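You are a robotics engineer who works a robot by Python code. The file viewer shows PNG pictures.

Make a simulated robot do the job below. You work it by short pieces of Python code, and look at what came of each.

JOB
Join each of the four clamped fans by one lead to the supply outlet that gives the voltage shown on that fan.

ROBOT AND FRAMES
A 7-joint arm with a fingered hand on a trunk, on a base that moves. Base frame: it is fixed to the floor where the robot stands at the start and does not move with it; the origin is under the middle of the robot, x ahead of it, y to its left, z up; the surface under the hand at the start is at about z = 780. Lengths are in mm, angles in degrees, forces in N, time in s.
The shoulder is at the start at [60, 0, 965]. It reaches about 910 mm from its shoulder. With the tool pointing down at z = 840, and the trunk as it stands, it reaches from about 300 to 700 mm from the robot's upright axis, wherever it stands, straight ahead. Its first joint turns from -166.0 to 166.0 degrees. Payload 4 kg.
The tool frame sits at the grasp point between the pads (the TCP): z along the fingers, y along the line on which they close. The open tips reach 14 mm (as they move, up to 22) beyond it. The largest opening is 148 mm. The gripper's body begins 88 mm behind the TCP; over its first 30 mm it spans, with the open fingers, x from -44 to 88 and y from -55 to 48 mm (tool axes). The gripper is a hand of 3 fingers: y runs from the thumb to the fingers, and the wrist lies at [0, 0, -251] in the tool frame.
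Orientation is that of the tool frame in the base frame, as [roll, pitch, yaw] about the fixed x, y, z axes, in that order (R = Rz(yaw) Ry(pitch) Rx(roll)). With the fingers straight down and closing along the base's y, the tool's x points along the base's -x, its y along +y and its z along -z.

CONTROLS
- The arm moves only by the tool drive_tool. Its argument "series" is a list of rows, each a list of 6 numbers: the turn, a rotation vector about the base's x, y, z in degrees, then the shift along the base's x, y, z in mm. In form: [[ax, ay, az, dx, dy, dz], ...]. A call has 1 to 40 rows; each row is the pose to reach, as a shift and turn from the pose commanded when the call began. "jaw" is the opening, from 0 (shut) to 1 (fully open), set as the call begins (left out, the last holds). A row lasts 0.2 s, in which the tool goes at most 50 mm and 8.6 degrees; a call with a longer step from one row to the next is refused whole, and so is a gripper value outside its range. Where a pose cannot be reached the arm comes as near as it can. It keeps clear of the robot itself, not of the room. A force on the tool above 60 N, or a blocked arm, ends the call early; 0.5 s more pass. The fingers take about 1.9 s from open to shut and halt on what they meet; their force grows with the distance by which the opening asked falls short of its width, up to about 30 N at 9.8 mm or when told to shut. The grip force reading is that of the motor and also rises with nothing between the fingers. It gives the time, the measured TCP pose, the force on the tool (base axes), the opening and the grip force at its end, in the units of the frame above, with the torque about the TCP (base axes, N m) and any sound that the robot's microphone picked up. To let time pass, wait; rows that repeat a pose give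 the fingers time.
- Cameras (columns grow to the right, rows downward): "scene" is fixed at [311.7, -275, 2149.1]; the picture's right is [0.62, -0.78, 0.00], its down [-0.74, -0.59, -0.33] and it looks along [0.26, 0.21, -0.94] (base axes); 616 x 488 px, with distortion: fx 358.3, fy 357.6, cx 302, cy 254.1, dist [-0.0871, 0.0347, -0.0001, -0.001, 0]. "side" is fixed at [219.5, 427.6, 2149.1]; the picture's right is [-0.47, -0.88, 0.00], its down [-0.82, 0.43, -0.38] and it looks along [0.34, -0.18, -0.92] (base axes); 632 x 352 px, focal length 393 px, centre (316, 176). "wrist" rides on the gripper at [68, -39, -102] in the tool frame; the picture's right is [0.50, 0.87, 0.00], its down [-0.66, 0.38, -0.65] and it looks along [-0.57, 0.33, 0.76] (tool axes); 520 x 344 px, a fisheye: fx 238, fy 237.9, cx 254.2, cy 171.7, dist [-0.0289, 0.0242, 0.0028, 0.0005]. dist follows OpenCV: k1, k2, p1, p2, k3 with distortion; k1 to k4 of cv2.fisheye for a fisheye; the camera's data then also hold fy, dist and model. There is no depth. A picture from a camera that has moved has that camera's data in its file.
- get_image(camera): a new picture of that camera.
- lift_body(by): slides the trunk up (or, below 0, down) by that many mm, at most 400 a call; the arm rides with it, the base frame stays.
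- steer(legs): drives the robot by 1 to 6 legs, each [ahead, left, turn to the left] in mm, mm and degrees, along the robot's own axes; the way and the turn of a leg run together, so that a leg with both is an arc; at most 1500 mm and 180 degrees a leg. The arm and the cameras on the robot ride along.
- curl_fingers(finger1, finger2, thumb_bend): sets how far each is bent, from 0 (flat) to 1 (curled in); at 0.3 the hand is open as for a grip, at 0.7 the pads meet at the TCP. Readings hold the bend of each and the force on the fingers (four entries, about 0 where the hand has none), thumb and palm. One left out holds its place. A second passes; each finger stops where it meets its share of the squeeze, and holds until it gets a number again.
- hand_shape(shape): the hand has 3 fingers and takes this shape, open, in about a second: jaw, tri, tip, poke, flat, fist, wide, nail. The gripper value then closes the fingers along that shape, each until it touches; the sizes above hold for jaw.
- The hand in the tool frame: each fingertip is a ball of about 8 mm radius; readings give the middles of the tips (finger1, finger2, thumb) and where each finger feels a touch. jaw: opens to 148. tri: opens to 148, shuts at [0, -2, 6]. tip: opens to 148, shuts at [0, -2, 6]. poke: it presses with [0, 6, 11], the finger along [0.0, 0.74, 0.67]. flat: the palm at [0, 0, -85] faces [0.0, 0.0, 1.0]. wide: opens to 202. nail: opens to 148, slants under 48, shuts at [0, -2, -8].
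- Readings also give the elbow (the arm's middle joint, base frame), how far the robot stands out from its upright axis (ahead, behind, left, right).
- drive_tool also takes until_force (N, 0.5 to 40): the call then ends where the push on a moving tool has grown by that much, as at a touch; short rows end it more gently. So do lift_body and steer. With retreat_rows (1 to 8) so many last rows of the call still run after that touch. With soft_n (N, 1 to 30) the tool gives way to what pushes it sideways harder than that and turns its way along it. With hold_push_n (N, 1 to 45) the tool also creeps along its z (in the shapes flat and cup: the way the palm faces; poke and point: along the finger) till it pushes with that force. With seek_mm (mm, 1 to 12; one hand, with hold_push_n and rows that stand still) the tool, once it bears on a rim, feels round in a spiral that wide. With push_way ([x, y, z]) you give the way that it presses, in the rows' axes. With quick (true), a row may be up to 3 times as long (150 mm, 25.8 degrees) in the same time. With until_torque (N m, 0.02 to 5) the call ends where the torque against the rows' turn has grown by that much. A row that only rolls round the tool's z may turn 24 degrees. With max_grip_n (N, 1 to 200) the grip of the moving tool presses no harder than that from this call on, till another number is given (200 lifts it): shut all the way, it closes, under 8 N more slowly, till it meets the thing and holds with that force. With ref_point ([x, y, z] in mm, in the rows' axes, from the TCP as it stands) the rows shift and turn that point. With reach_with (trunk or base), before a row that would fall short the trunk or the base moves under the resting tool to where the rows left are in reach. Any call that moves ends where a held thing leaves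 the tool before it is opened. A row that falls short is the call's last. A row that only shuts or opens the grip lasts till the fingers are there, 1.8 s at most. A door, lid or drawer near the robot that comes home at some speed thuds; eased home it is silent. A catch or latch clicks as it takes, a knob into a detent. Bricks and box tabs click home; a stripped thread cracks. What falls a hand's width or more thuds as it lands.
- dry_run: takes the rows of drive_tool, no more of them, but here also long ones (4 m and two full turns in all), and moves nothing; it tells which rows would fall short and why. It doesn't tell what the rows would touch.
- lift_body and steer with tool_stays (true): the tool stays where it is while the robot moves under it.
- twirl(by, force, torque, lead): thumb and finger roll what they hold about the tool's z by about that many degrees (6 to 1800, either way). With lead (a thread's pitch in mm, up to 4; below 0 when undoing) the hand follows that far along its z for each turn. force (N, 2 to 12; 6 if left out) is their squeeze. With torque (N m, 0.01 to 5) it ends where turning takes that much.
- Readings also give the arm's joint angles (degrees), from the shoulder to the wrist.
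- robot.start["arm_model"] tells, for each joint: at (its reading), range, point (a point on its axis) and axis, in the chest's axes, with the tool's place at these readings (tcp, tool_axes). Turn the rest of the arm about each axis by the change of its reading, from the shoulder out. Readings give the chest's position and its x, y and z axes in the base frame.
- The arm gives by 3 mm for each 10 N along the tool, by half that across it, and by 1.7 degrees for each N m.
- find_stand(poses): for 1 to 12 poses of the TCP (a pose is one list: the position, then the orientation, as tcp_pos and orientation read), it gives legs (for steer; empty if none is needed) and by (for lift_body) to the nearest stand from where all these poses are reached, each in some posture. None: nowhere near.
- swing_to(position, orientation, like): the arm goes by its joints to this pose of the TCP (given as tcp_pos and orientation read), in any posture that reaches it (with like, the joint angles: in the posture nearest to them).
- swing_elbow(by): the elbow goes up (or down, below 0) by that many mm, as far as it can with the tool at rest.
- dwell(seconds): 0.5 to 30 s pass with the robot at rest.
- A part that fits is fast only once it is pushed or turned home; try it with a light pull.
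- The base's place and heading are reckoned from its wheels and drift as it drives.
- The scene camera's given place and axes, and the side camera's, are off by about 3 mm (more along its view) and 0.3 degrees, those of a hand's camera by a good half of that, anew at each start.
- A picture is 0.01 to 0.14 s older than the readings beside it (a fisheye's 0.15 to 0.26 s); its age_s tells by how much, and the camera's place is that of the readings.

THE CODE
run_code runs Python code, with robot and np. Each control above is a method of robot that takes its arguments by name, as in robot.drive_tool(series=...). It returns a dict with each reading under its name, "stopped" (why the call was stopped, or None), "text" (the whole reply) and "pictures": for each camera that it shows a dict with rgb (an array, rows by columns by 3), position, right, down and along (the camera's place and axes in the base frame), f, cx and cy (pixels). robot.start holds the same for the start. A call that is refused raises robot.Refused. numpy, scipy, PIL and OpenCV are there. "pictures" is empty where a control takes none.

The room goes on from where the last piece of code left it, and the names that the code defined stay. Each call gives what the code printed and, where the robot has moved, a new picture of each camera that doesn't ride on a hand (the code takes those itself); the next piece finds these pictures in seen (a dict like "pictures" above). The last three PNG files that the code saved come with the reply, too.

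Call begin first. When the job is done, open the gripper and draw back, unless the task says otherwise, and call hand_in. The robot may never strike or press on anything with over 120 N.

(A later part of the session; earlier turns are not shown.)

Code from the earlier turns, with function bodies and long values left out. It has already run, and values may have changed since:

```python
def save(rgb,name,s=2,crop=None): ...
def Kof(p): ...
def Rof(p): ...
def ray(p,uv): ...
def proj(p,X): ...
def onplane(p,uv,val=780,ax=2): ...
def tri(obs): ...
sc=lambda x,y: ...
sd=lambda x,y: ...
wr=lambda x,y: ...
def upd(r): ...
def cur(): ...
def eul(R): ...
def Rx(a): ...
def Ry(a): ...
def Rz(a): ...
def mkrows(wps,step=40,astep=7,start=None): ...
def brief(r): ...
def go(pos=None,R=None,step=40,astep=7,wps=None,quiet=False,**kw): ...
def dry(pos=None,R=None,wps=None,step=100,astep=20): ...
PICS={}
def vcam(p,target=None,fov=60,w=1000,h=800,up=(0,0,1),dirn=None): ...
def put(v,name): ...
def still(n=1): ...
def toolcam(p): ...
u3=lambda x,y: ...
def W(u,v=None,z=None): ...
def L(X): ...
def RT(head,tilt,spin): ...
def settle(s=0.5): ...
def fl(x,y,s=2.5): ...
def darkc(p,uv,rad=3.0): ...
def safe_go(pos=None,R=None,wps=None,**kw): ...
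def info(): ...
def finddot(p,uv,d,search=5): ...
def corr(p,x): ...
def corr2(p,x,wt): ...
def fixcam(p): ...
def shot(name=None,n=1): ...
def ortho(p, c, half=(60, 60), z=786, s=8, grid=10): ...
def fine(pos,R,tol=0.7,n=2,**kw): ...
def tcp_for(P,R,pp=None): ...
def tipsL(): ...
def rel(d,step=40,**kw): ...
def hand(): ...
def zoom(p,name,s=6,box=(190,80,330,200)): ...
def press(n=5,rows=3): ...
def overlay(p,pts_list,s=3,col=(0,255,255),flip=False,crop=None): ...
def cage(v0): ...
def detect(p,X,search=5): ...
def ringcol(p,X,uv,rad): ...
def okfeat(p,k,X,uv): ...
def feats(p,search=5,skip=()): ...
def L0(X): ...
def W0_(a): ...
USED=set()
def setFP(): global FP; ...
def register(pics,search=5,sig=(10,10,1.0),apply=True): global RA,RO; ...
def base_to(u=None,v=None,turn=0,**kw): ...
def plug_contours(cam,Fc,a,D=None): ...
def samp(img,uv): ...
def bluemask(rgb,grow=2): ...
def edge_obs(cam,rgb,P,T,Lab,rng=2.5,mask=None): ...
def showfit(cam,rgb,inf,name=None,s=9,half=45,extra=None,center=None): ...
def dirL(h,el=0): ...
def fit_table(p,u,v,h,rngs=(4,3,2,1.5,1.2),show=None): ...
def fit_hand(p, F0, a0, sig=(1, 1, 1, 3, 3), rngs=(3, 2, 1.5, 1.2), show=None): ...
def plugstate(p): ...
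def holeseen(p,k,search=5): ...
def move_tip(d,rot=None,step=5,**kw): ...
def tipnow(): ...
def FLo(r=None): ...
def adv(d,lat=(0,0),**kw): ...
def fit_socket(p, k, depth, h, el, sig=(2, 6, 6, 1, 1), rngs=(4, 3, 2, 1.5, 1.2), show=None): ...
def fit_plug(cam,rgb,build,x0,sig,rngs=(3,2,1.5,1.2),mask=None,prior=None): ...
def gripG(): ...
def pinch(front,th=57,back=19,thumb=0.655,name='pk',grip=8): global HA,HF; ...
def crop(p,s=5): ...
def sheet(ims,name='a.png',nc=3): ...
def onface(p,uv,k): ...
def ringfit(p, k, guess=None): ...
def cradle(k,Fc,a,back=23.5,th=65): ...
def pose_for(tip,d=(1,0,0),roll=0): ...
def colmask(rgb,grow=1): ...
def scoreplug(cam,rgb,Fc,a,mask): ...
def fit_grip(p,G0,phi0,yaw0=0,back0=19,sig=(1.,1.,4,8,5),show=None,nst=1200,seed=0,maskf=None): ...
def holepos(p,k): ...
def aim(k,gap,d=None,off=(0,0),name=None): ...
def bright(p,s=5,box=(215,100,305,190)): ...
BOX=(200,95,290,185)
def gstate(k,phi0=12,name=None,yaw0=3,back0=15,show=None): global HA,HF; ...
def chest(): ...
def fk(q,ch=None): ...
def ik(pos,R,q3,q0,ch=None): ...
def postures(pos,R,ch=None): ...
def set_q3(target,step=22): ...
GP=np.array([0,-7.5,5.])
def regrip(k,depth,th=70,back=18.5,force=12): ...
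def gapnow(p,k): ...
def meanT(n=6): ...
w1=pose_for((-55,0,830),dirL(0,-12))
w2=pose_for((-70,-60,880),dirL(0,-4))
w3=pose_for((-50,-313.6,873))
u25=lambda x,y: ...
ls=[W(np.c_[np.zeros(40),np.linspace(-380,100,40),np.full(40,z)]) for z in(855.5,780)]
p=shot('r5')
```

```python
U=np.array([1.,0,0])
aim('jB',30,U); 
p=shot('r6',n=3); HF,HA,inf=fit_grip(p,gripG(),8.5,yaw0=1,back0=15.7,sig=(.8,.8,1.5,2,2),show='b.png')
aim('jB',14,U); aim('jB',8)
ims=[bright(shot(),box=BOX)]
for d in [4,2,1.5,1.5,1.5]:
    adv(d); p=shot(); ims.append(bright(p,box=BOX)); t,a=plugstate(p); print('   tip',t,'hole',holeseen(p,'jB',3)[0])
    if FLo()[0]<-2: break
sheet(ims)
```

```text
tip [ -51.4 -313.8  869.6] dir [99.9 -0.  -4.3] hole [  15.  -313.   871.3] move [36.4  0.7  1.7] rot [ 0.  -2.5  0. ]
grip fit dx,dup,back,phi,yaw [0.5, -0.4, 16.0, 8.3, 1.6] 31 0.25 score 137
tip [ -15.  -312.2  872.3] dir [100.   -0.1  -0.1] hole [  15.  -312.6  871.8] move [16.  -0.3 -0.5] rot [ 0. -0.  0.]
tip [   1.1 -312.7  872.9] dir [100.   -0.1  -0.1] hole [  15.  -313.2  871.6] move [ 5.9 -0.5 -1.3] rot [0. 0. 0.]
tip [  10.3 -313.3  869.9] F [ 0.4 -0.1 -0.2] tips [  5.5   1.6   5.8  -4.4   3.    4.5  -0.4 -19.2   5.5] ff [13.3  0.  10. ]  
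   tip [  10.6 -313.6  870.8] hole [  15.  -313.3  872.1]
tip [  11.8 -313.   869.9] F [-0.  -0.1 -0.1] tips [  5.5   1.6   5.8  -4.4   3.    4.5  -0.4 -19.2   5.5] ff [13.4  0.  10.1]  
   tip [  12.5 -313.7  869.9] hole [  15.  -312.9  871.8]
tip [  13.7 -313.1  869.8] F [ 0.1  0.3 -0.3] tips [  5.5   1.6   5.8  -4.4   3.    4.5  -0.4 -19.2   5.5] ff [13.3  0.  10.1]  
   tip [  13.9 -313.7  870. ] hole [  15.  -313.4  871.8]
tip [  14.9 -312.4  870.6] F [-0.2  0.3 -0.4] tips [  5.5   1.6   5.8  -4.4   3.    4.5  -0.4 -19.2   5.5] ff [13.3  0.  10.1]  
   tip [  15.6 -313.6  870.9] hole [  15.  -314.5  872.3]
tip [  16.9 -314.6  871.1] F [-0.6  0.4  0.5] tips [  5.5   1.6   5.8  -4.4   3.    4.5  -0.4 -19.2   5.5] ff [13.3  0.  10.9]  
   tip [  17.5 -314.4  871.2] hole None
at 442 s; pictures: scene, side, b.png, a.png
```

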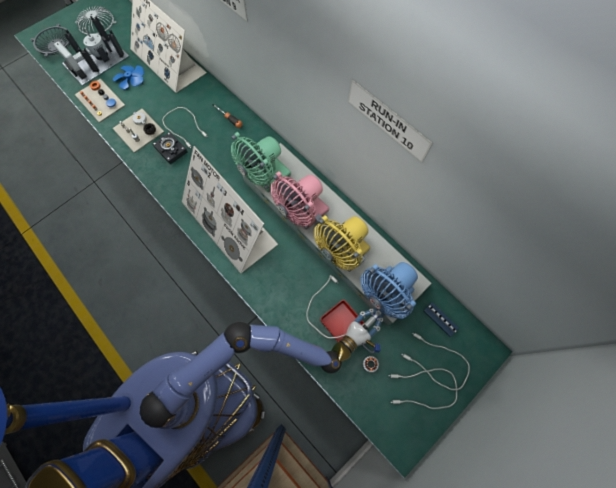

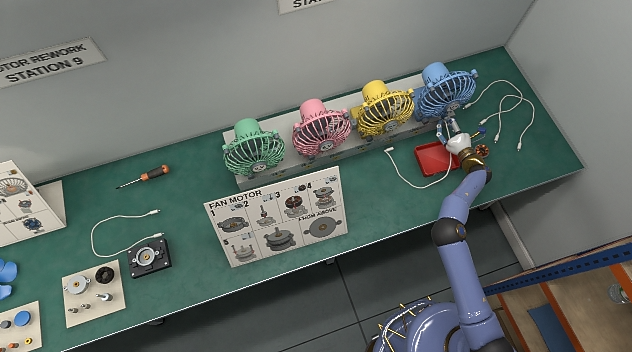

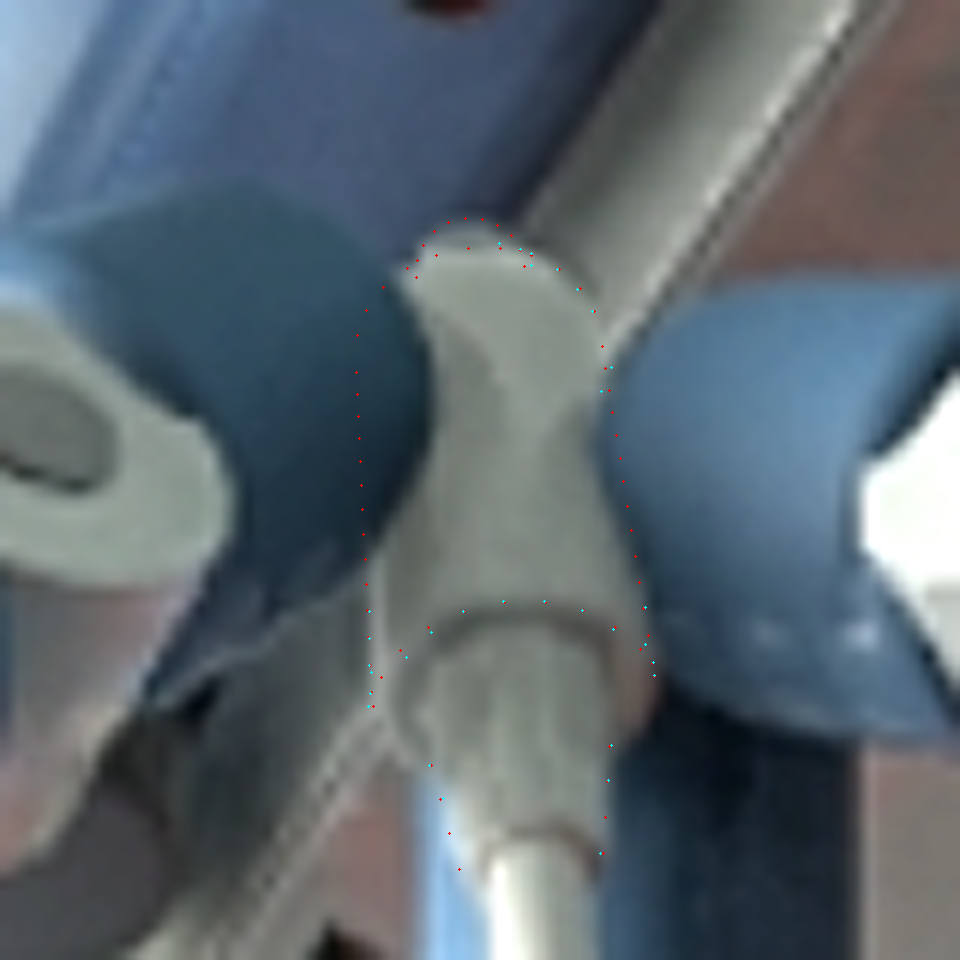

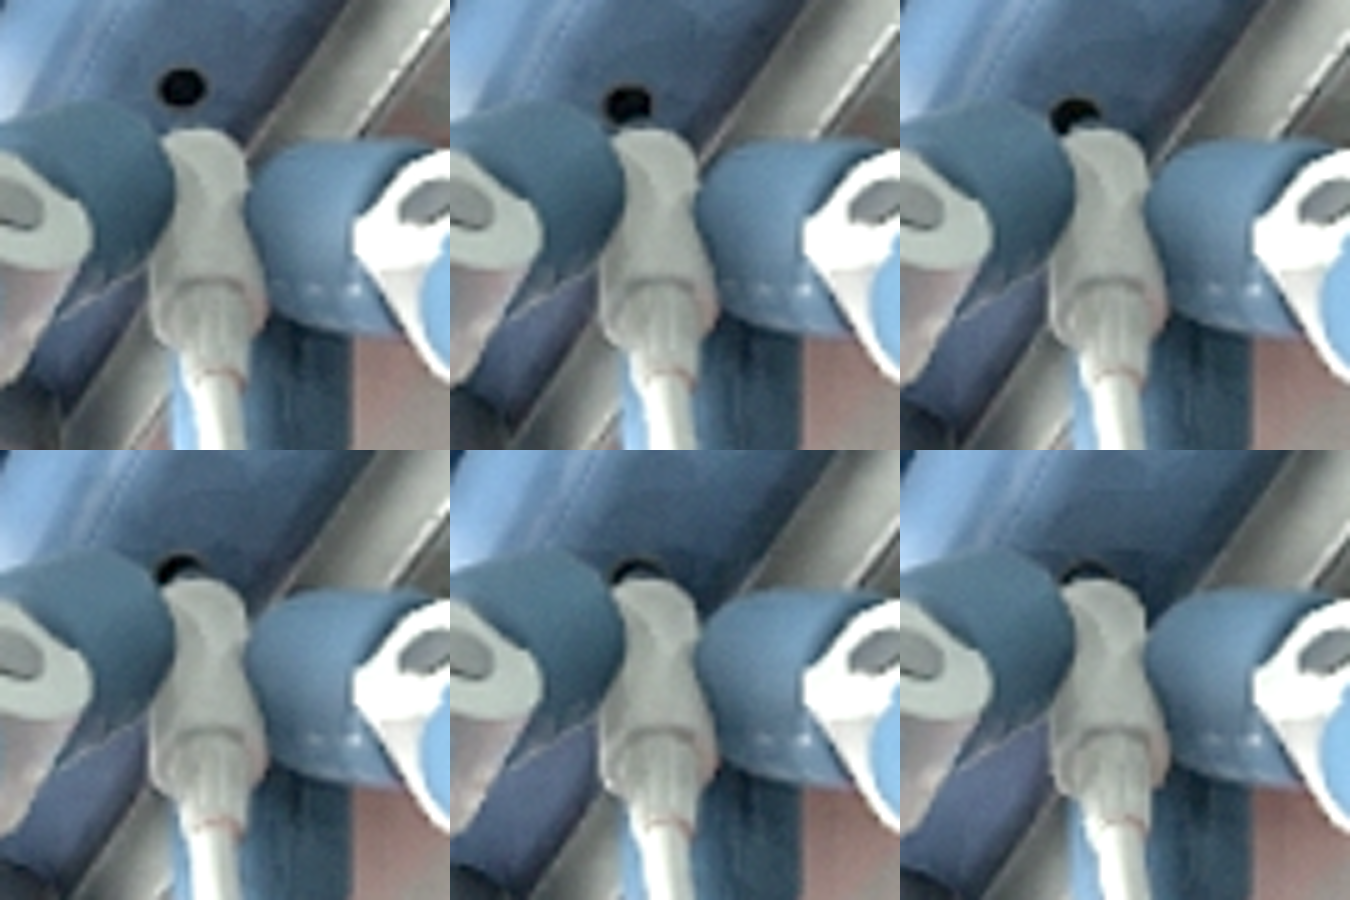

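```python
info()
```

```text
L tcp [ -15.1 -314.1  864.5] elbow [-434.5  -66.9 1024.8] wrist [-263.3 -320.7  900.7] q [5.5, 75.8, -58.3, 75.2, -20.1, -62.9, -114.5] base [-98.0, 16.7, 0.3]
at 442 s; pictures: none, as the robot has not moved
```

```python
def push_in(nmax=8,fmax=14,step=1.5):
    snapped=False
    for i in range(nmax):
        F=FLo()
        lat=np.clip(np.array(F[1:])*0.12,-0.5,0.5)
        r=adv(step,tuple(lat))
        if 'snap' in r['text']: snapped=True
        if -FLo()[0]>fmax: break
    return snapped
for i in range(3):
    adv(1.5,(0,0.2))
put(bright(shot(),box=BOX),'a.png')
```

```text
tip [  17.9 -313.4  871.1] F [-2.5  0.3  0.7] tips [  5.5   1.6   5.8  -4.4   3.    4.5  -0.4 -19.2   5.5] ff [13.7  0.  11.2]  
tip [  18.9 -313.   871.7] F [-3.8  0.3 -0.3] tips [  5.5   1.6   5.8  -4.4   3.    4.5  -0.4 -19.2   5.5] ff [14.5  0.  10.8]  
tip [  21.4 -312.5  871.8] F [-5.4 -0.  -0.6] tips [  5.5   1.6   5.8  -4.4   3.    4.5  -0.4 -19.2   5.5] ff [14.8  0.1 11.1]
at 444 s; pictures: scene, side, a.png
```

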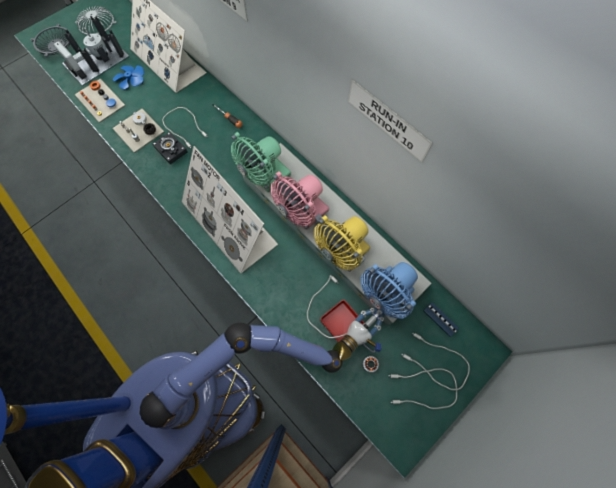

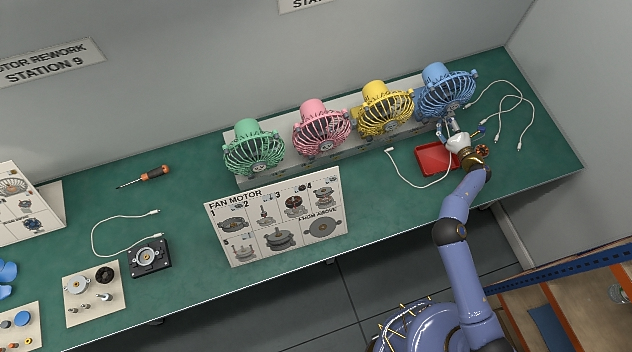

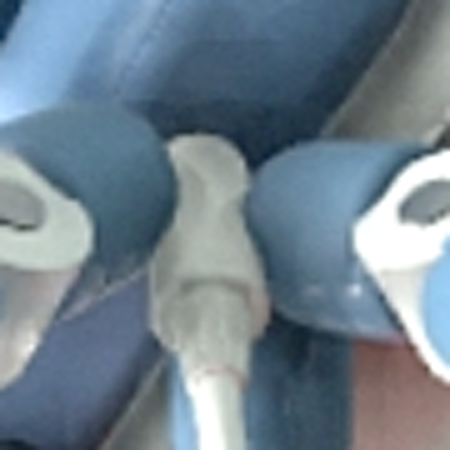

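```python
for i in range(4):
    r=adv(1.3,(0,0))
    if 'snap' in r['text'] or -FLo()[0]>13: break
print(r['text'][-600:])
put(bright(shot(),box=BOX),'a.png')
```

```text
tip [  21.9 -312.6  871.9] F [-6.6  0.3 -0.2] tips [  5.5   1.6   5.8  -4.4   3.    4.5  -0.4 -19.2   5.5] ff [15.6  0.  11.3]  
tip [  22.1 -314.2  872. ] F [-7.4  0.4 -0.1] tips [  5.5   1.6   5.8  -4.4   3.    4.5  -0.4 -19.2   5.5] ff [16.1  0.  11.5]  
tip [  21.8 -314.2  872.6] F [-11.3   0.5  -0.3] tips [  5.5   1.6   5.8  -4.4   3.    4.5  -0.4 -19.2   5.5] ff [17.8  0.1 12.1]  
tip [  21.8 -314.1  872.6] F [-11.3   0.3  -0.7] tips [  5.5   1.6   5.8  -4.4   3.    4.5  -0.4 -19.2   5.5] ff [17.9  0.  12. ]  
8
shape: jaw
bend: [0.71, 0.72, 0.64]
finger forces: [17.9, 0.0, 0.1, 0.1, 12.0, 0.0]
fingertips: [[5.5, 1.6, 5.8], [-4.4, 3.0, 4.5], [-0.4, -19.2, 5.5]]
touch: [[3.3, -0.2, 5.6], -, [1.1, -13.7, 6.0]]
joint angles: [6.0, 76.2, -58.2, 73.3, -20.3, -61.6, -114.0]
elbow: [288.2, -48.8, 1024.6]
joints allow a turn about the tool's z of: [360.0, -100.0]
trunk travel left (down, up): [-399.0, 191.0]
robot x, y, heading: [-98.0, 16.7, 0.3]
stands out: [786.0, 325.0, 310.0, 446.0]
chest position: [-98.9, 15.6, 961.9]
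chest axes: [[1.0, -0.0003, 0.0008], [0.0003, 1.0, -0.0001], [-0.0008, 0.0001, 1.0]]
at 448 s; pictures: scene, side, a.png
```

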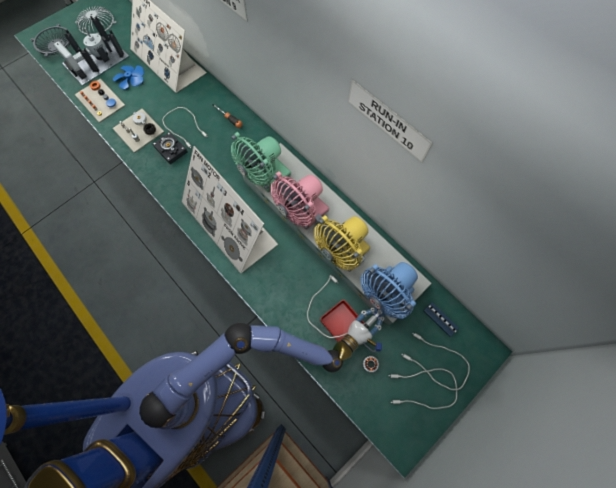

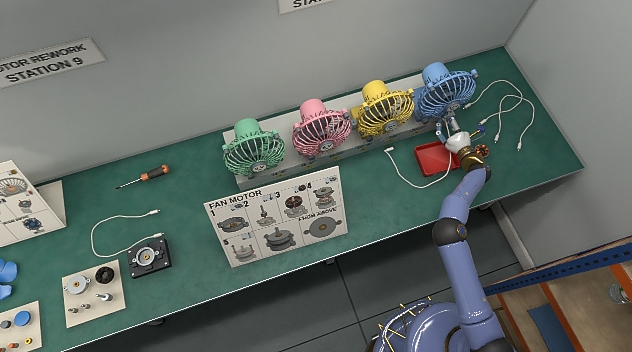

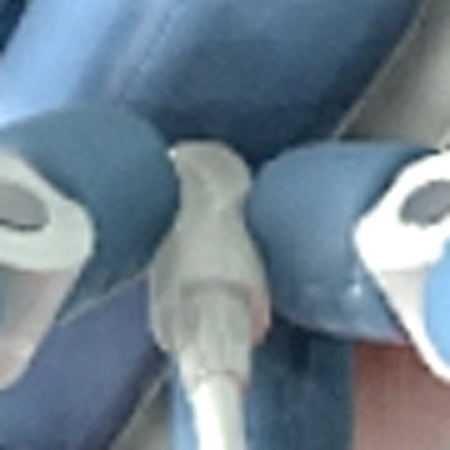

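```python
print(r['text'][:900]); print(tipsL()); info()
p,inf=gstate('jB',8,yaw0=1.5,back0=16,show='a.png')
put(p['rgb'],'b.png')
```

```text
time_s: 447.9
tcp_pos: [667.0, -353.5, 866.0]
orientation: [-98.3, 0.0, -97.5]
wrist_force: [-10.7, 2.3, 0.5]
mean force: [-11.11, 2.02, -0.68]
wrist_torque: [-0.02, -0.11, 0.03]
grip_width: 10.8
grip_force: 11.8
shape: jaw
bend: [0.71, 0.72, 0.64]
finger forces: [17.9, 0.0, 0.1, 0.1, 12.0, 0.0]
fingertips: [[5.5, 1.6, 5.8], [-4.4, 3.0, 4.5], [-0.4, -19.2, 5.5]]
touch: [[3.3, -0.2, 5.6], -, [1.1, -13.7, 6.0]]
joint angles: [6.0, 76.2, -58.2, 73.3, -20.3, -61.6, -114.0]
elbow: [288.2, -48.8, 1024.6]
joints allow a turn about the tool's z of: [360.0, -100.0]
trunk travel left (down, up): [-399.0, 191.0]
robot x, y, heading: [-98.0, 16.7, 0.3]
stands out: [786.0, 325.0, 310.0, 446.0]
chest position: [-98.9, 15.6, 961.9]
chest axes: [[1.0, -0.0003, 0.0008], [0.0003, 1.0, -0.0001], [-0.0008, 0.0001, 1.0]]
[[  -4.4 -318.9  863.6]
 [  -6.2 -309.1  862.4]
 [  -1.9 -312.9  884.2]]
L tcp [ -10.1 -313.6  866. ] elbow [-431.5  -71.2 1024.6] wrist [-258.4 -319.7  902.2] q [6.0, 76.2, -58.2, 73.3, -20.3, -61.6, -114.0] base [-98.0, 16.7, 0.3]
grip fit dx,dup,back,phi,yaw [0.1, 0.0, 15.8, 11.3, -0.3] 17 0.24 score 97
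   tip [  21.2 -313.1  874.4] head 1.8 elev 3.0 F [-11.3   0.3  -0.7]
at 448 s; pictures: a.png, b.png
```

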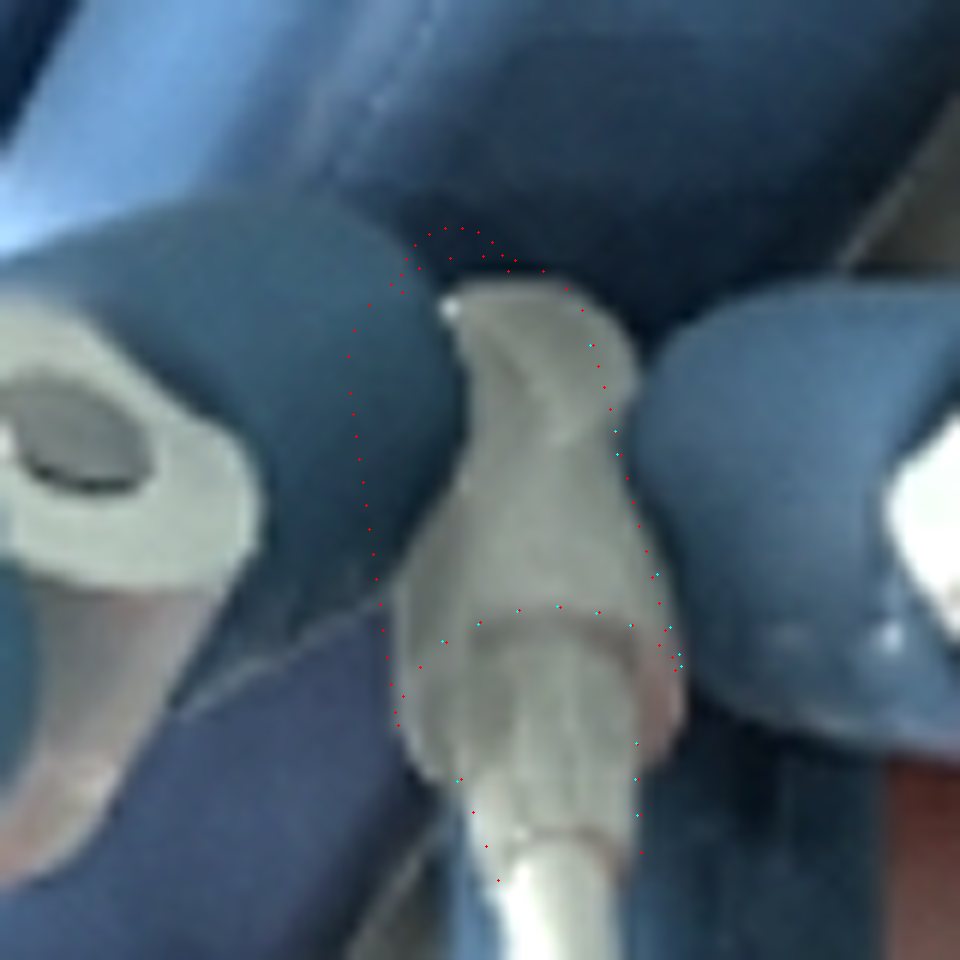

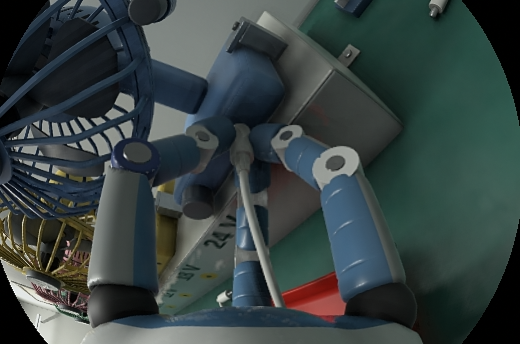

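```python
adv(-2.5); adv(-1.5)
print(FLo())
upd(robot.curl_fingers(finger1=0.66,finger2=0.66,thumb_bend=0.60)); settle(); hand(); print(FLo(),tipsL())
rel([-6,0,0],step=2,quiet=True); settle()
p=shot('jb1',n=3); Fc,a,x=fit_socket(p,'jB',7,0,0,sig=(1.5,2,2,.8,.8),show='a.png'); put(bright(p,box=BOX),'b.png'); print(Fc,a)
```

```text
tip [  21.2 -312.5  874.4] F [-7.2 -0.5 -0.9] tips [  5.5   1.6   5.8  -4.4   3.    4.5  -0.4 -19.2   5.5] ff [17.2  0.1 11.8]  
tip [  21.  -312.5  874.3] F [-3.9  0.8  0.8] tips [  5.5   1.6   5.8  -4.2   1.8   3.9  -0.4 -19.2   5.5] ff [17.3  0.  11.9]  
[-3.9  0.8  0.8]
tips [[12.7, 4.7, 6.0], [-12.0, 7.4, 4.5], [-0.2, -27.5, 6.0]] bend [0.67, 0.68, 0.6] ff [3.2, 4.9, 0.0, 0.1, 0.0, 0.0] gf 4.1 F [-4.2, 1.3, 6.6] touch [[14.8, 11.3, 11.9], [-11.0, 11.1, 11.9], None]
[-4.1 -0.3  6.8] [[  -7.  -326.9  861.5]
 [  -9.4 -302.3  859.1]
 [  -2.9 -313.9  893.4]]
socket fit depth,head,elev,dv,dz [6.4, -1.0, 0.0, 0.7, 0.7] 20 0.28
[  11.9 -312.8  871.2] [ 1. -0.  0.]
at 453 s; pictures: scene, side, a.png, b.png
```

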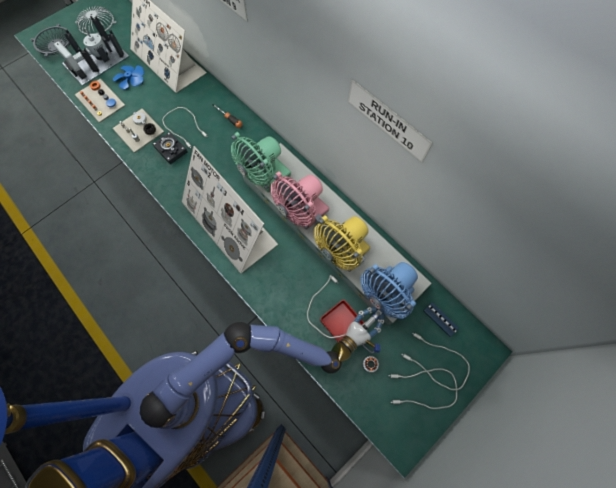

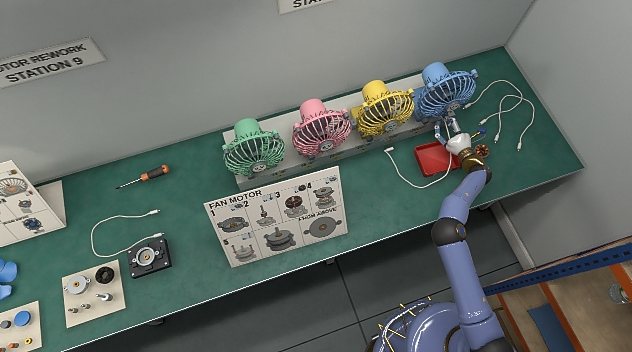

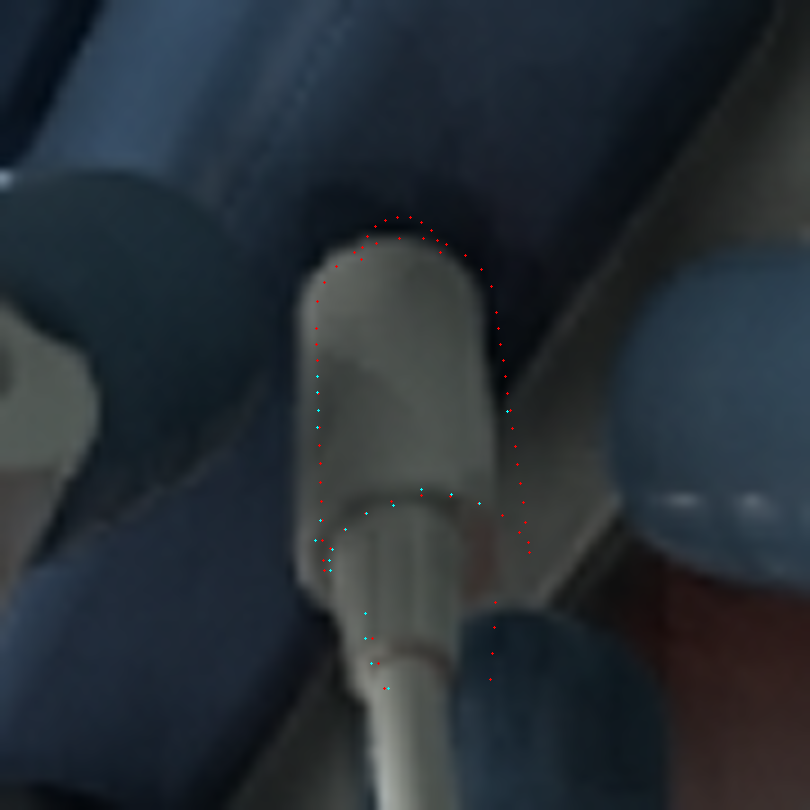

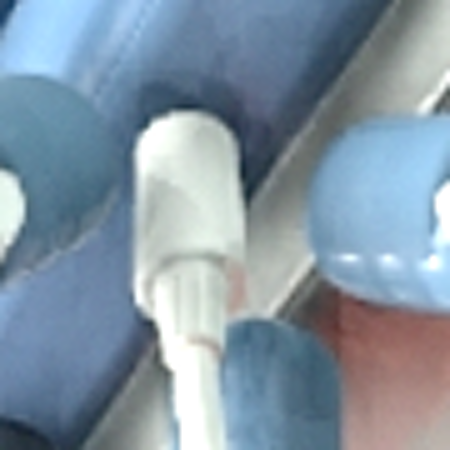

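```python
Fc,a,x=fit_socket(p,'jB',6.5,0,0,sig=(1.5,2,2,1.5,1.5),rngs=(5,4,3,2,1.5,1.2),show='a.png'); print(Fc,a)
pp,R=cur(); print('GP',GP,L(pp+R@GP))
for t in ([14.8,11.3,11.9],[-11.0,11.1,11.9]): print(L(pp+R@np.array(t))+[6,0,0])
G=Fc-21.5*a; d=G-L(pp+R@GP); print(d)
```

```text
socket fit depth,head,elev,dv,dz [6.1, -2.2, -2.0, 1.3, 0.8] 26 0.28
[  11.6 -312.   871.6] [ 1. -0. -0.]
GP [ 0.  -7.5  5. ] [  -8.3 -311.4  871.2]
[   2.3 -326.1  851.7]
[   1.7 -300.3  851.9]
[-1.6  0.3  1.1]
at 453 s; pictures: a.png
```

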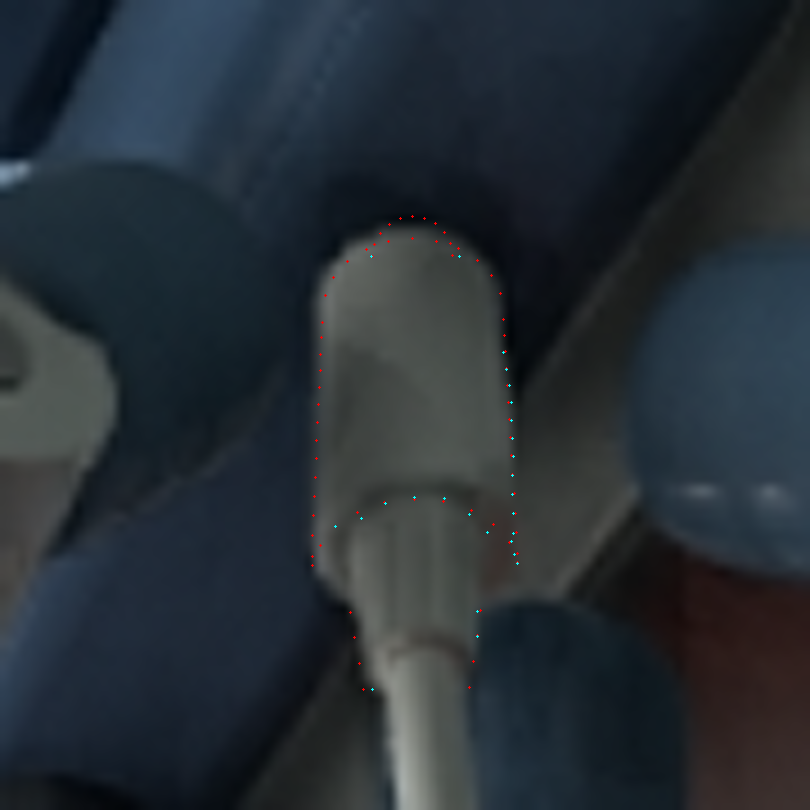

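```python
rel([-1.6,0,0.5],quiet=True); settle()
upd(robot.drive_tool(series=still(6),jaw=0,max_grip_n=5)); settle(); hand(); print(FLo())
upd(robot.drive_tool(series=still(4),jaw=0,max_grip_n=14)); settle(); hand(); print(FLo(),tipsL())
p,inf=gstate('jB',8,yaw0=0,back0=21,show='a.png')
```

```text
tips [[7.0, 3.6, 6.4], [-5.9, 3.8, 5.6], [0.2, -18.6, 5.9]] bend [0.7, 0.7, 0.64] ff [4.3, 4.6, 0.1, 0.1, 4.7, 0.0] gf 4.8 F [1.5, -0.6, 1.7] touch [[2.4, 1.2, 4.2], [-1.8, -0.2, 5.1], [0.9, -13.8, 6.8]]
[0.9 0.2 0.5]
tips [[5.7, 3.6, 4.9], [-5.8, 3.4, 4.6], [0.9, -18.5, 4.4]] bend [0.71, 0.71, 0.64] ff [12.0, 12.9, 0.0, 0.0, 13.0, 0.0] gf 13.8 F [2.3, -0.6, 1.2] touch [[1.8, 0.5, 5.4], [-1.9, -0.1, 4.6], [1.1, -13.2, 5.7]]
[1.9 0.2 1.4] [[ -11.6 -317.7  861.7]
 [ -12.1 -306.2  861.9]
 [  -9.2 -312.8  883.6]]
grip fit dx,dup,back,phi,yaw [-0.7, 0.9, 20.7, 3.2, 1.5] 22 0.28 score 105
   tip [  19.  -312.7  871.1] head -0.2 elev -4.7 F [1.9 0.2 1.4]
at 458 s; pictures: scene, side, a.png
```

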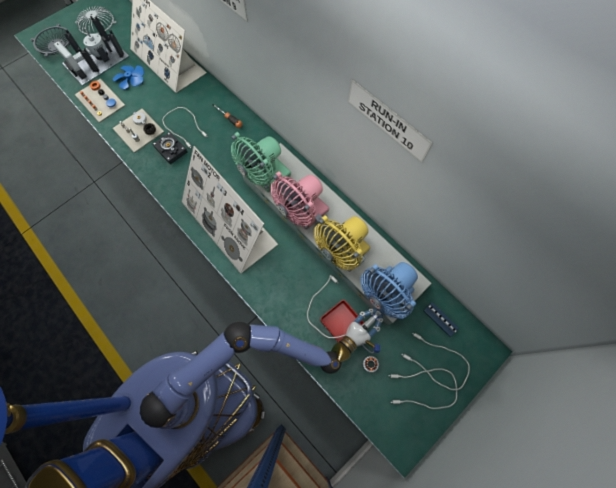

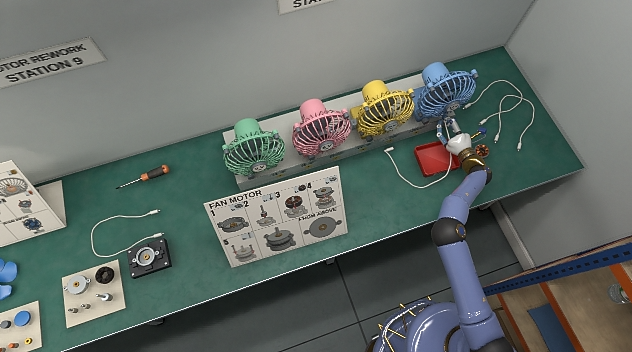

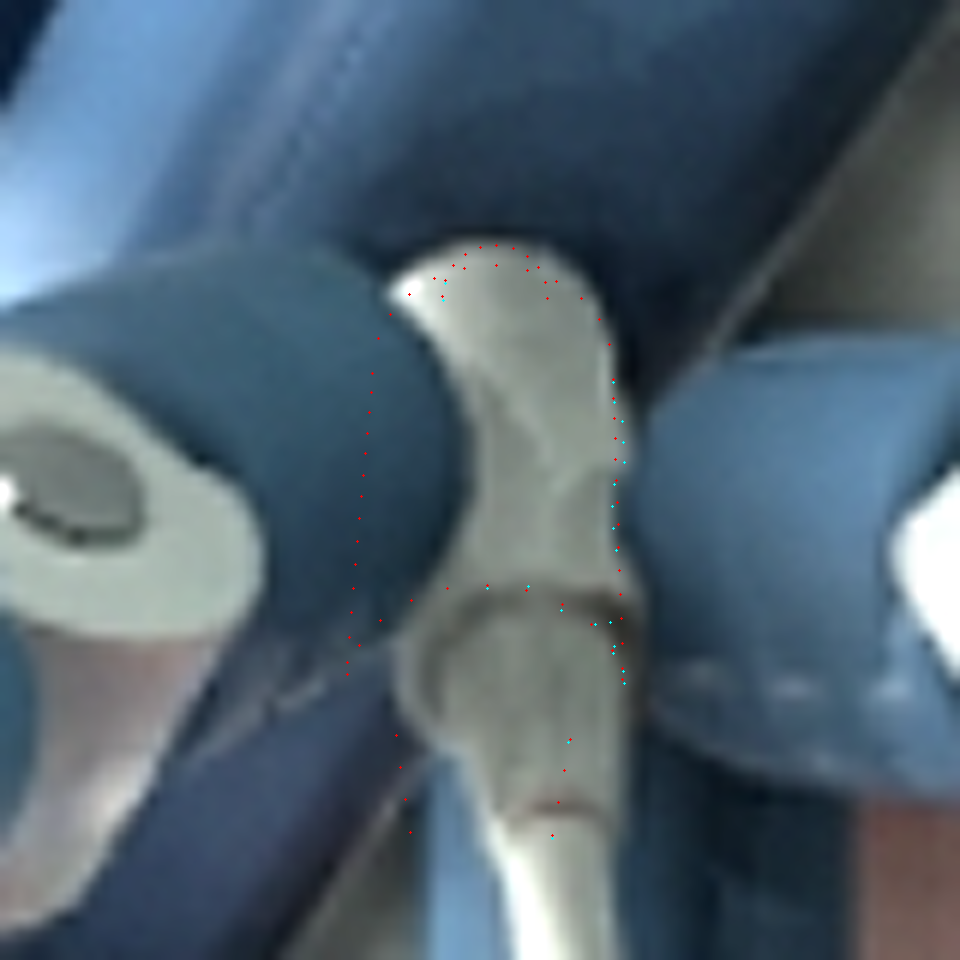

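```python
for i in range(8):
    r=adv(1.5,(0,0))
    if 'snap' in r['text'] or -FLo()[0]>13: break
print(r['touch'],tipsL())
put(bright(shot(),box=BOX),'a.png')
```

```text
tip [  18.9 -313.2  869.6] F [-1.1  0.7  1.1] tips [  5.7   3.6   4.9  -5.8   3.4   4.6   0.9 -18.5   4.4] ff [12.5 13.3 13.4]  
tip [  19.1 -313.1  870.8] F [-3.6  0.7  0.9] tips [  5.7   3.6   4.9  -5.8   3.4   4.6   0.2 -17.9   5.3] ff [13.1 14.1 13.6]  
tip [  20.4 -314.4  870.2] F [-6.   0.7  0.7] tips [  5.7   3.6   4.9  -5.8   3.4   4.6   0.2 -17.9   5.3] ff [13.6 14.6 13.9]  
tip [  20.2 -314.6  870.7] F [-9.2  0.4  0.8] tips [  5.7   3.6   4.9  -5.8   3.4   4.6   0.2 -17.9   5.3] ff [14.4 15.5 14.6]  
tip [  20.7 -314.7  870.8] F [-11.3   0.9  -0. ] tips [  5.7   3.6   4.9  -5.8   3.4   4.6   0.2 -17.9   5.3] ff [14.8 16.2 15.3]  
tip [  23.2 -314.4  871.3] F [-8.2  0.9  0.1] tips [  5.7   3.6   4.9  -5.8   3.4   4.6   0.2 -17.9   5.3] ff [14.6 15.8 14.9]  ['heard: snap']
[[1.8, 0.8, 4.9], [-1.6, 0.5, 4.8], [0.2, -11.8, 5.4]] [[  -7.9 -320.3  862.7]
 [  -8.4 -308.8  862.9]
 [  -4.6 -314.7  883.9]]
at 463 s; pictures: scene, side, a.png
```

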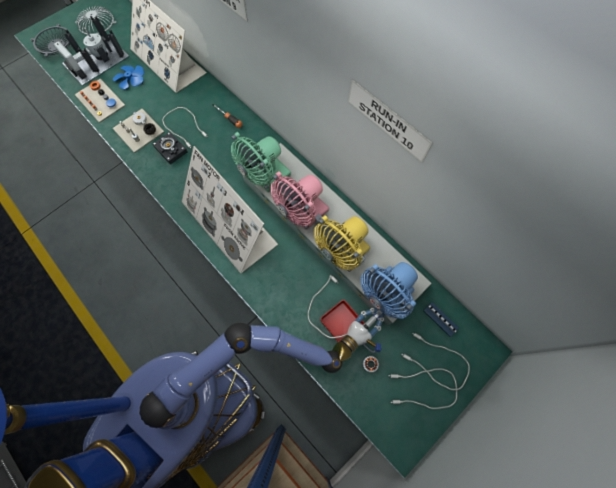

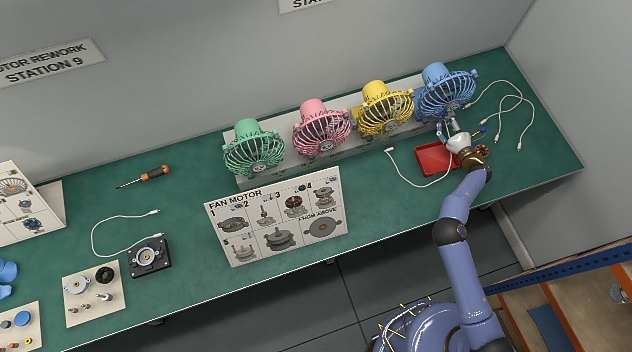

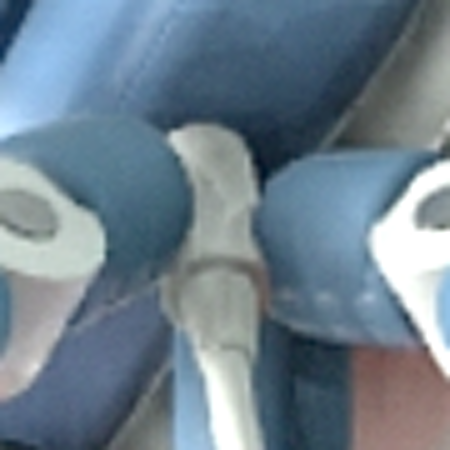

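```python
adv(1.3)
adv(-2.5); adv(-1.2)
print(FLo())
upd(robot.curl_fingers(finger1=0.67,finger2=0.67,thumb_bend=0.60)); rel([-6,0,0],step=2,quiet=True); settle(); hand(); print(FLo(),tipsL())
p=shot('jb2',n=3); Fc,a,x=fit_socket(p,'jB',9,0,0,sig=(1.5,2,2,1.5,1.5),rngs=(5,4,3,2,1.5,1.2),show='a.png')
upd(robot.curl_fingers(finger1=0.6,finger2=0.6,thumb_bend=0.58))
rel([-25,0,0],step=5,quiet=True); settle(); print(FLo())
put(shot()['rgb'],'b.png')
```

```text
tip [  23.8 -312.9  870.7] F [-9.3  1.8  0.1] tips [  5.7   3.6   4.9  -5.8   3.4   4.6   0.2 -17.9   5.3] ff [14.7 16.  14.8]  
tip [  23.6 -312.5  870.2] F [-6.6  0.7  0.8] tips [  5.7   3.6   4.9  -5.8   3.4   4.6   0.2 -17.9   5.3] ff [14.2 15.2 15.5]  
tip [  24.8 -313.6  870.4] F [-4.7  0.9  1.5] tips [  5.7   3.6   4.9  -5.8   3.4   4.6   0.2 -17.9   5.3] ff [13.3 14.5 15.6]  
[-4.7  0.9  1.5]
tips [[11.2, 7.9, 6.2], [-11.1, 6.1, 6.9], [-0.1, -26.1, 6.2]] bend [0.67, 0.67, 0.6] ff [0.0, 0.0, 0.1, 0.0, 0.0, 0.0] gf 0.0 F [-0.4, 0.1, 0.5] touch None
[0.6 0.2 0.1] [[ -10.3 -325.6  856.8]
 [  -9.9 -303.3  858.5]
 [  -5.8 -314.2  890.5]]
socket fit depth,head,elev,dv,dz [9.0, -0.8, -1.4, 0.3, 0.7] 22 0.28
[ 0.3 -0.3 -0.1]
at 471 s; pictures: scene, side, a.png, b.png
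```

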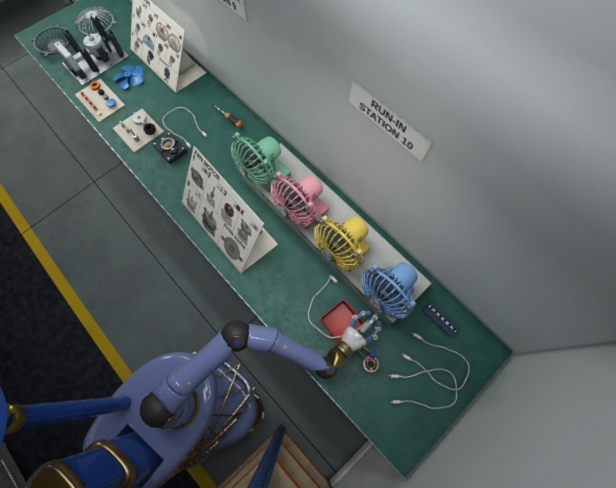

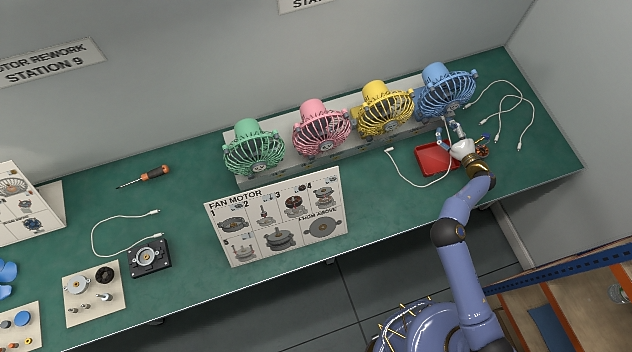

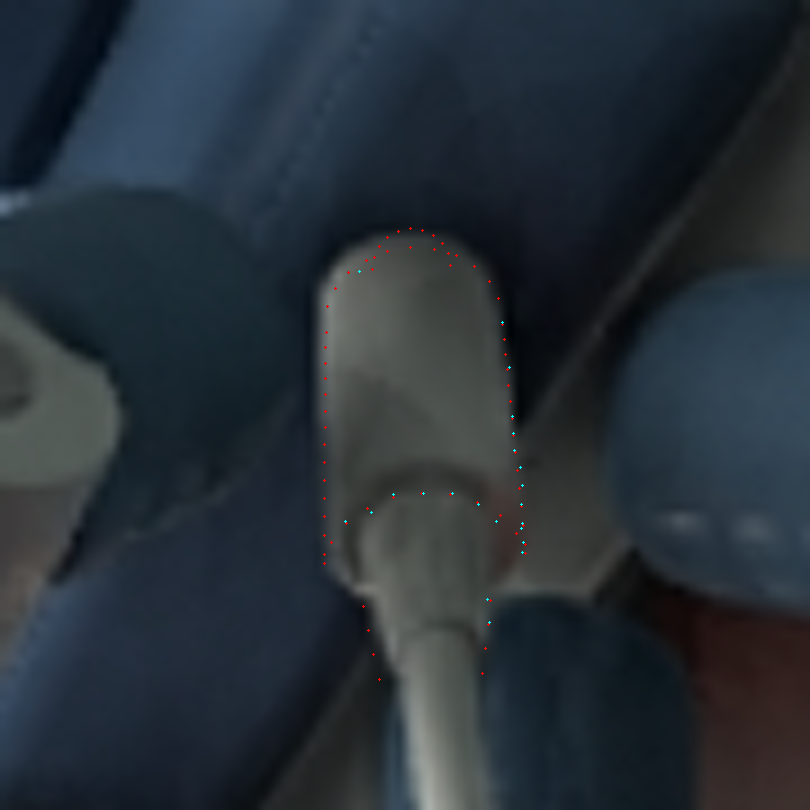

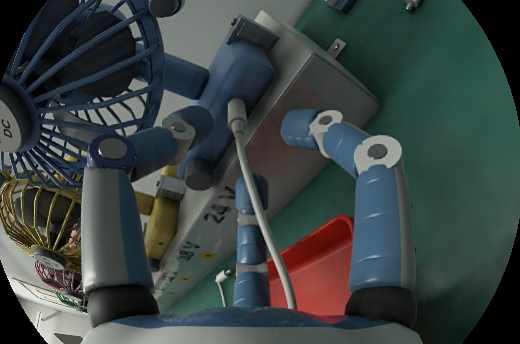

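```python
rel([-50,0,8],step=8,until_force=3); settle(); i1=shot()['rgb']
rel([-30,0,40],step=8,until_force=3); settle(); i2=shot()['rgb']; info()
put(np.vstack([i1,i2]),'a.png')
```

```text
t 473.8 pos [587.7, -341.8, 872.5] ori [-98.0, 0.0, -97.6] F [0.0, -0.8, -0.4] w 35.4 gf 0.1 stop: None
t 476.7 pos [557.6, -338.2, 913.8] ori [-98.0, 0.0, -97.6] F [-0.2, 0.2, 0.0] w 35.4 gf 0.1 stop: None
L tcp [-120.4 -315.5  913.8] elbow [-448.   -38.9 1090.4] wrist [-368.9 -321.6  948.7] q [-0.7, 65.1, -63.8, 101.5, -25.5, -78.9, -117.6] base [-98.0, 16.7, 0.3]
at 477 s; pictures: scene, side, a.png
```

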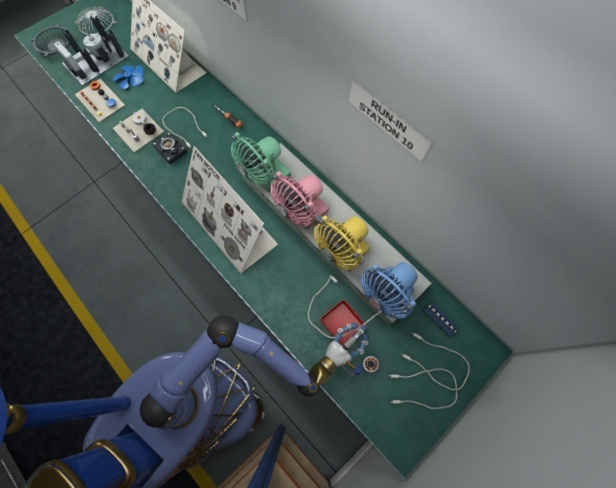

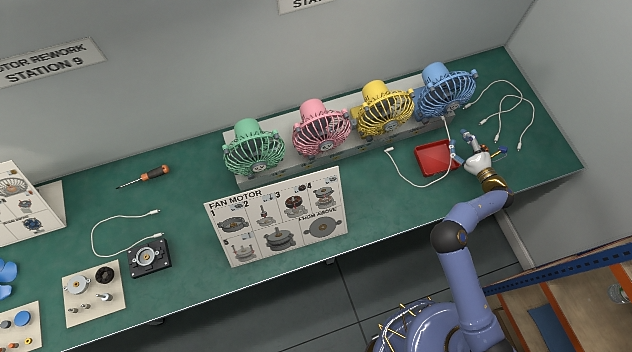

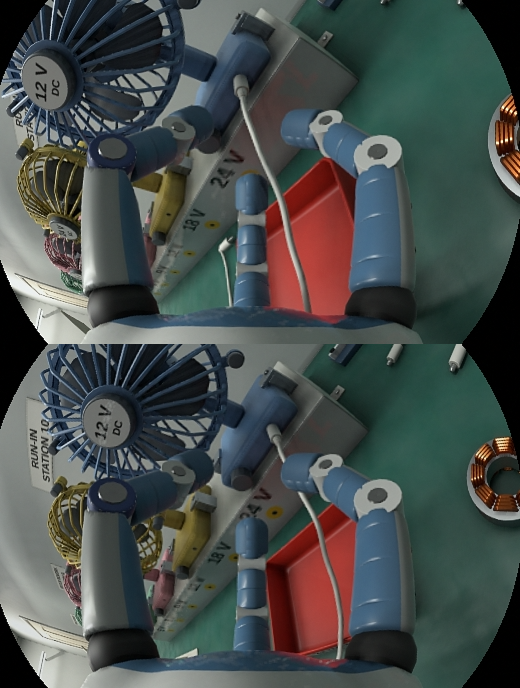

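```python
USED.add('jB')
wps=[(W(-150,-290,980),RT(0,75,-90)),(W(-130,-150,930),RT(0,35,-90)),(W(-120,-110,880),RT(0,20,-90))]
safe_go(wps=wps,step=30,astep=6); settle(); info()
p=shot('a1v',n=2); put(p['rgb'],'a.png'); put(ortho(p,(-130,-130),(150,200),s=2.5,grid=50),'b.png')
```

```text
t 480.3 pos [590.8, -132.7, 879.7] ori [-160.2, -0.2, -99.1] F [-0.5, -0.8, 0.6] w 35.7 gf 0.1 stop: None
L tcp [-117.8 -105.9  879.7] elbow [-478.5   64.5 1094.8] wrist [-203.3 -105.4 1115.7] q [-21.5, 65.3, -80.7, 70.1, -103.9, -74.5, -39.3] base [-98.0, 16.7, 0.3]
at 481 s; pictures: scene, side, a.png, b.png
```

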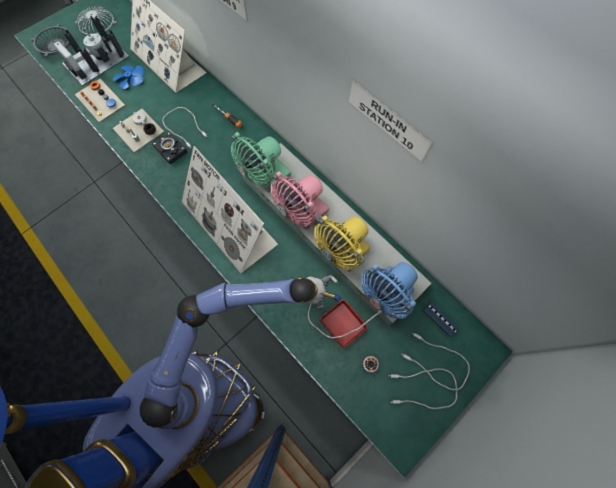

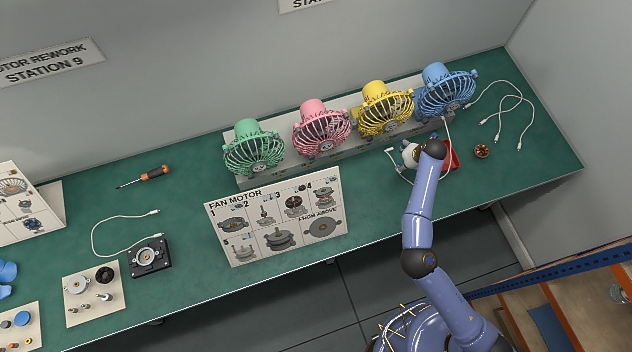

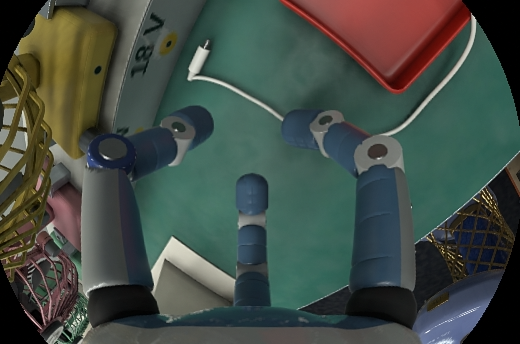

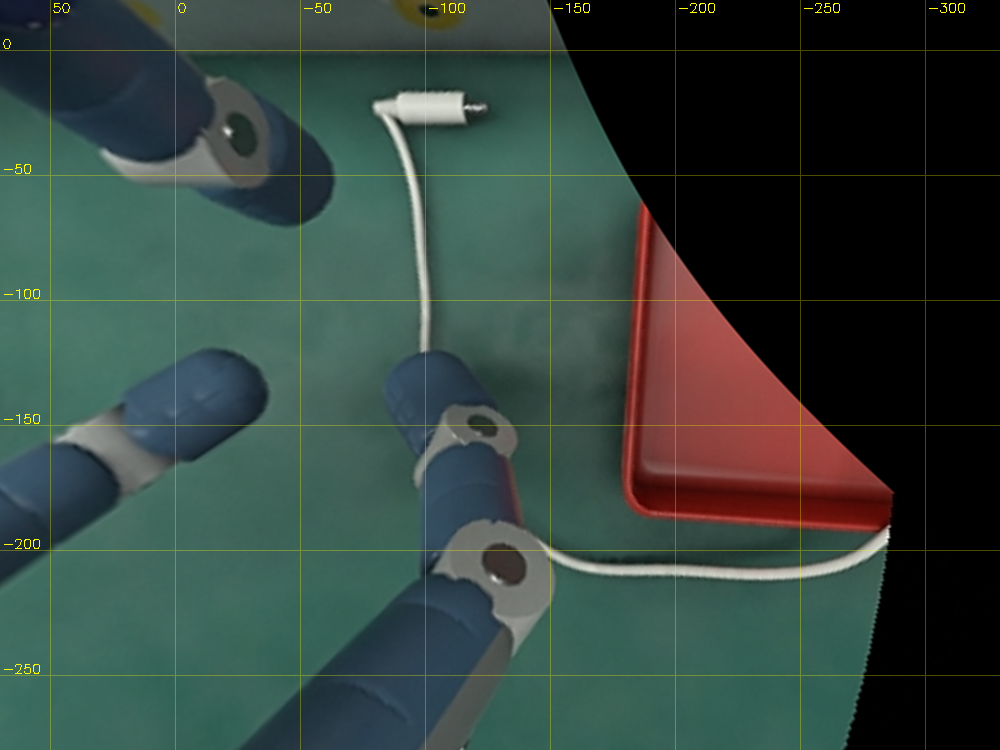

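```python
upd(robot.drive_tool(series=still(1),max_grip_n=8))
upd(robot.curl_fingers(finger1=0.655,finger2=0.655,thumb_bend=0.62))
R=RT(0,50,-90); C=np.array([-72,-97.5,0])
T=tcp_for(W(C+[0,0,815]),R); safe_go(T,R,step=15,quiet=True)
T=tcp_for(W(C+[0,0,797]),R); go(T,R,step=8,quiet=True); fine(T,R); settle(); info(); print(tipsL())
p=shot(); put(ortho(p,(-70,-97),(60,60),z=782,s=6),'a.png')
```

```text
L tcp [-71.4 -98.8 805.9] elbow [-489.3  109.7 1069.3] wrist [-262.3  -98.4  968.9] q [-29.0, 69.4, -69.7, 94.0, -57.8, -45.7, -78.9] base [-98.0, 16.7, 0.3]
[[ -72.6 -113.5  795.3]
 [ -73.2  -83.9  794.4]
 [ -51.6  -98.8  819.1]]
at 486 s; pictures: scene, side, a.png
```

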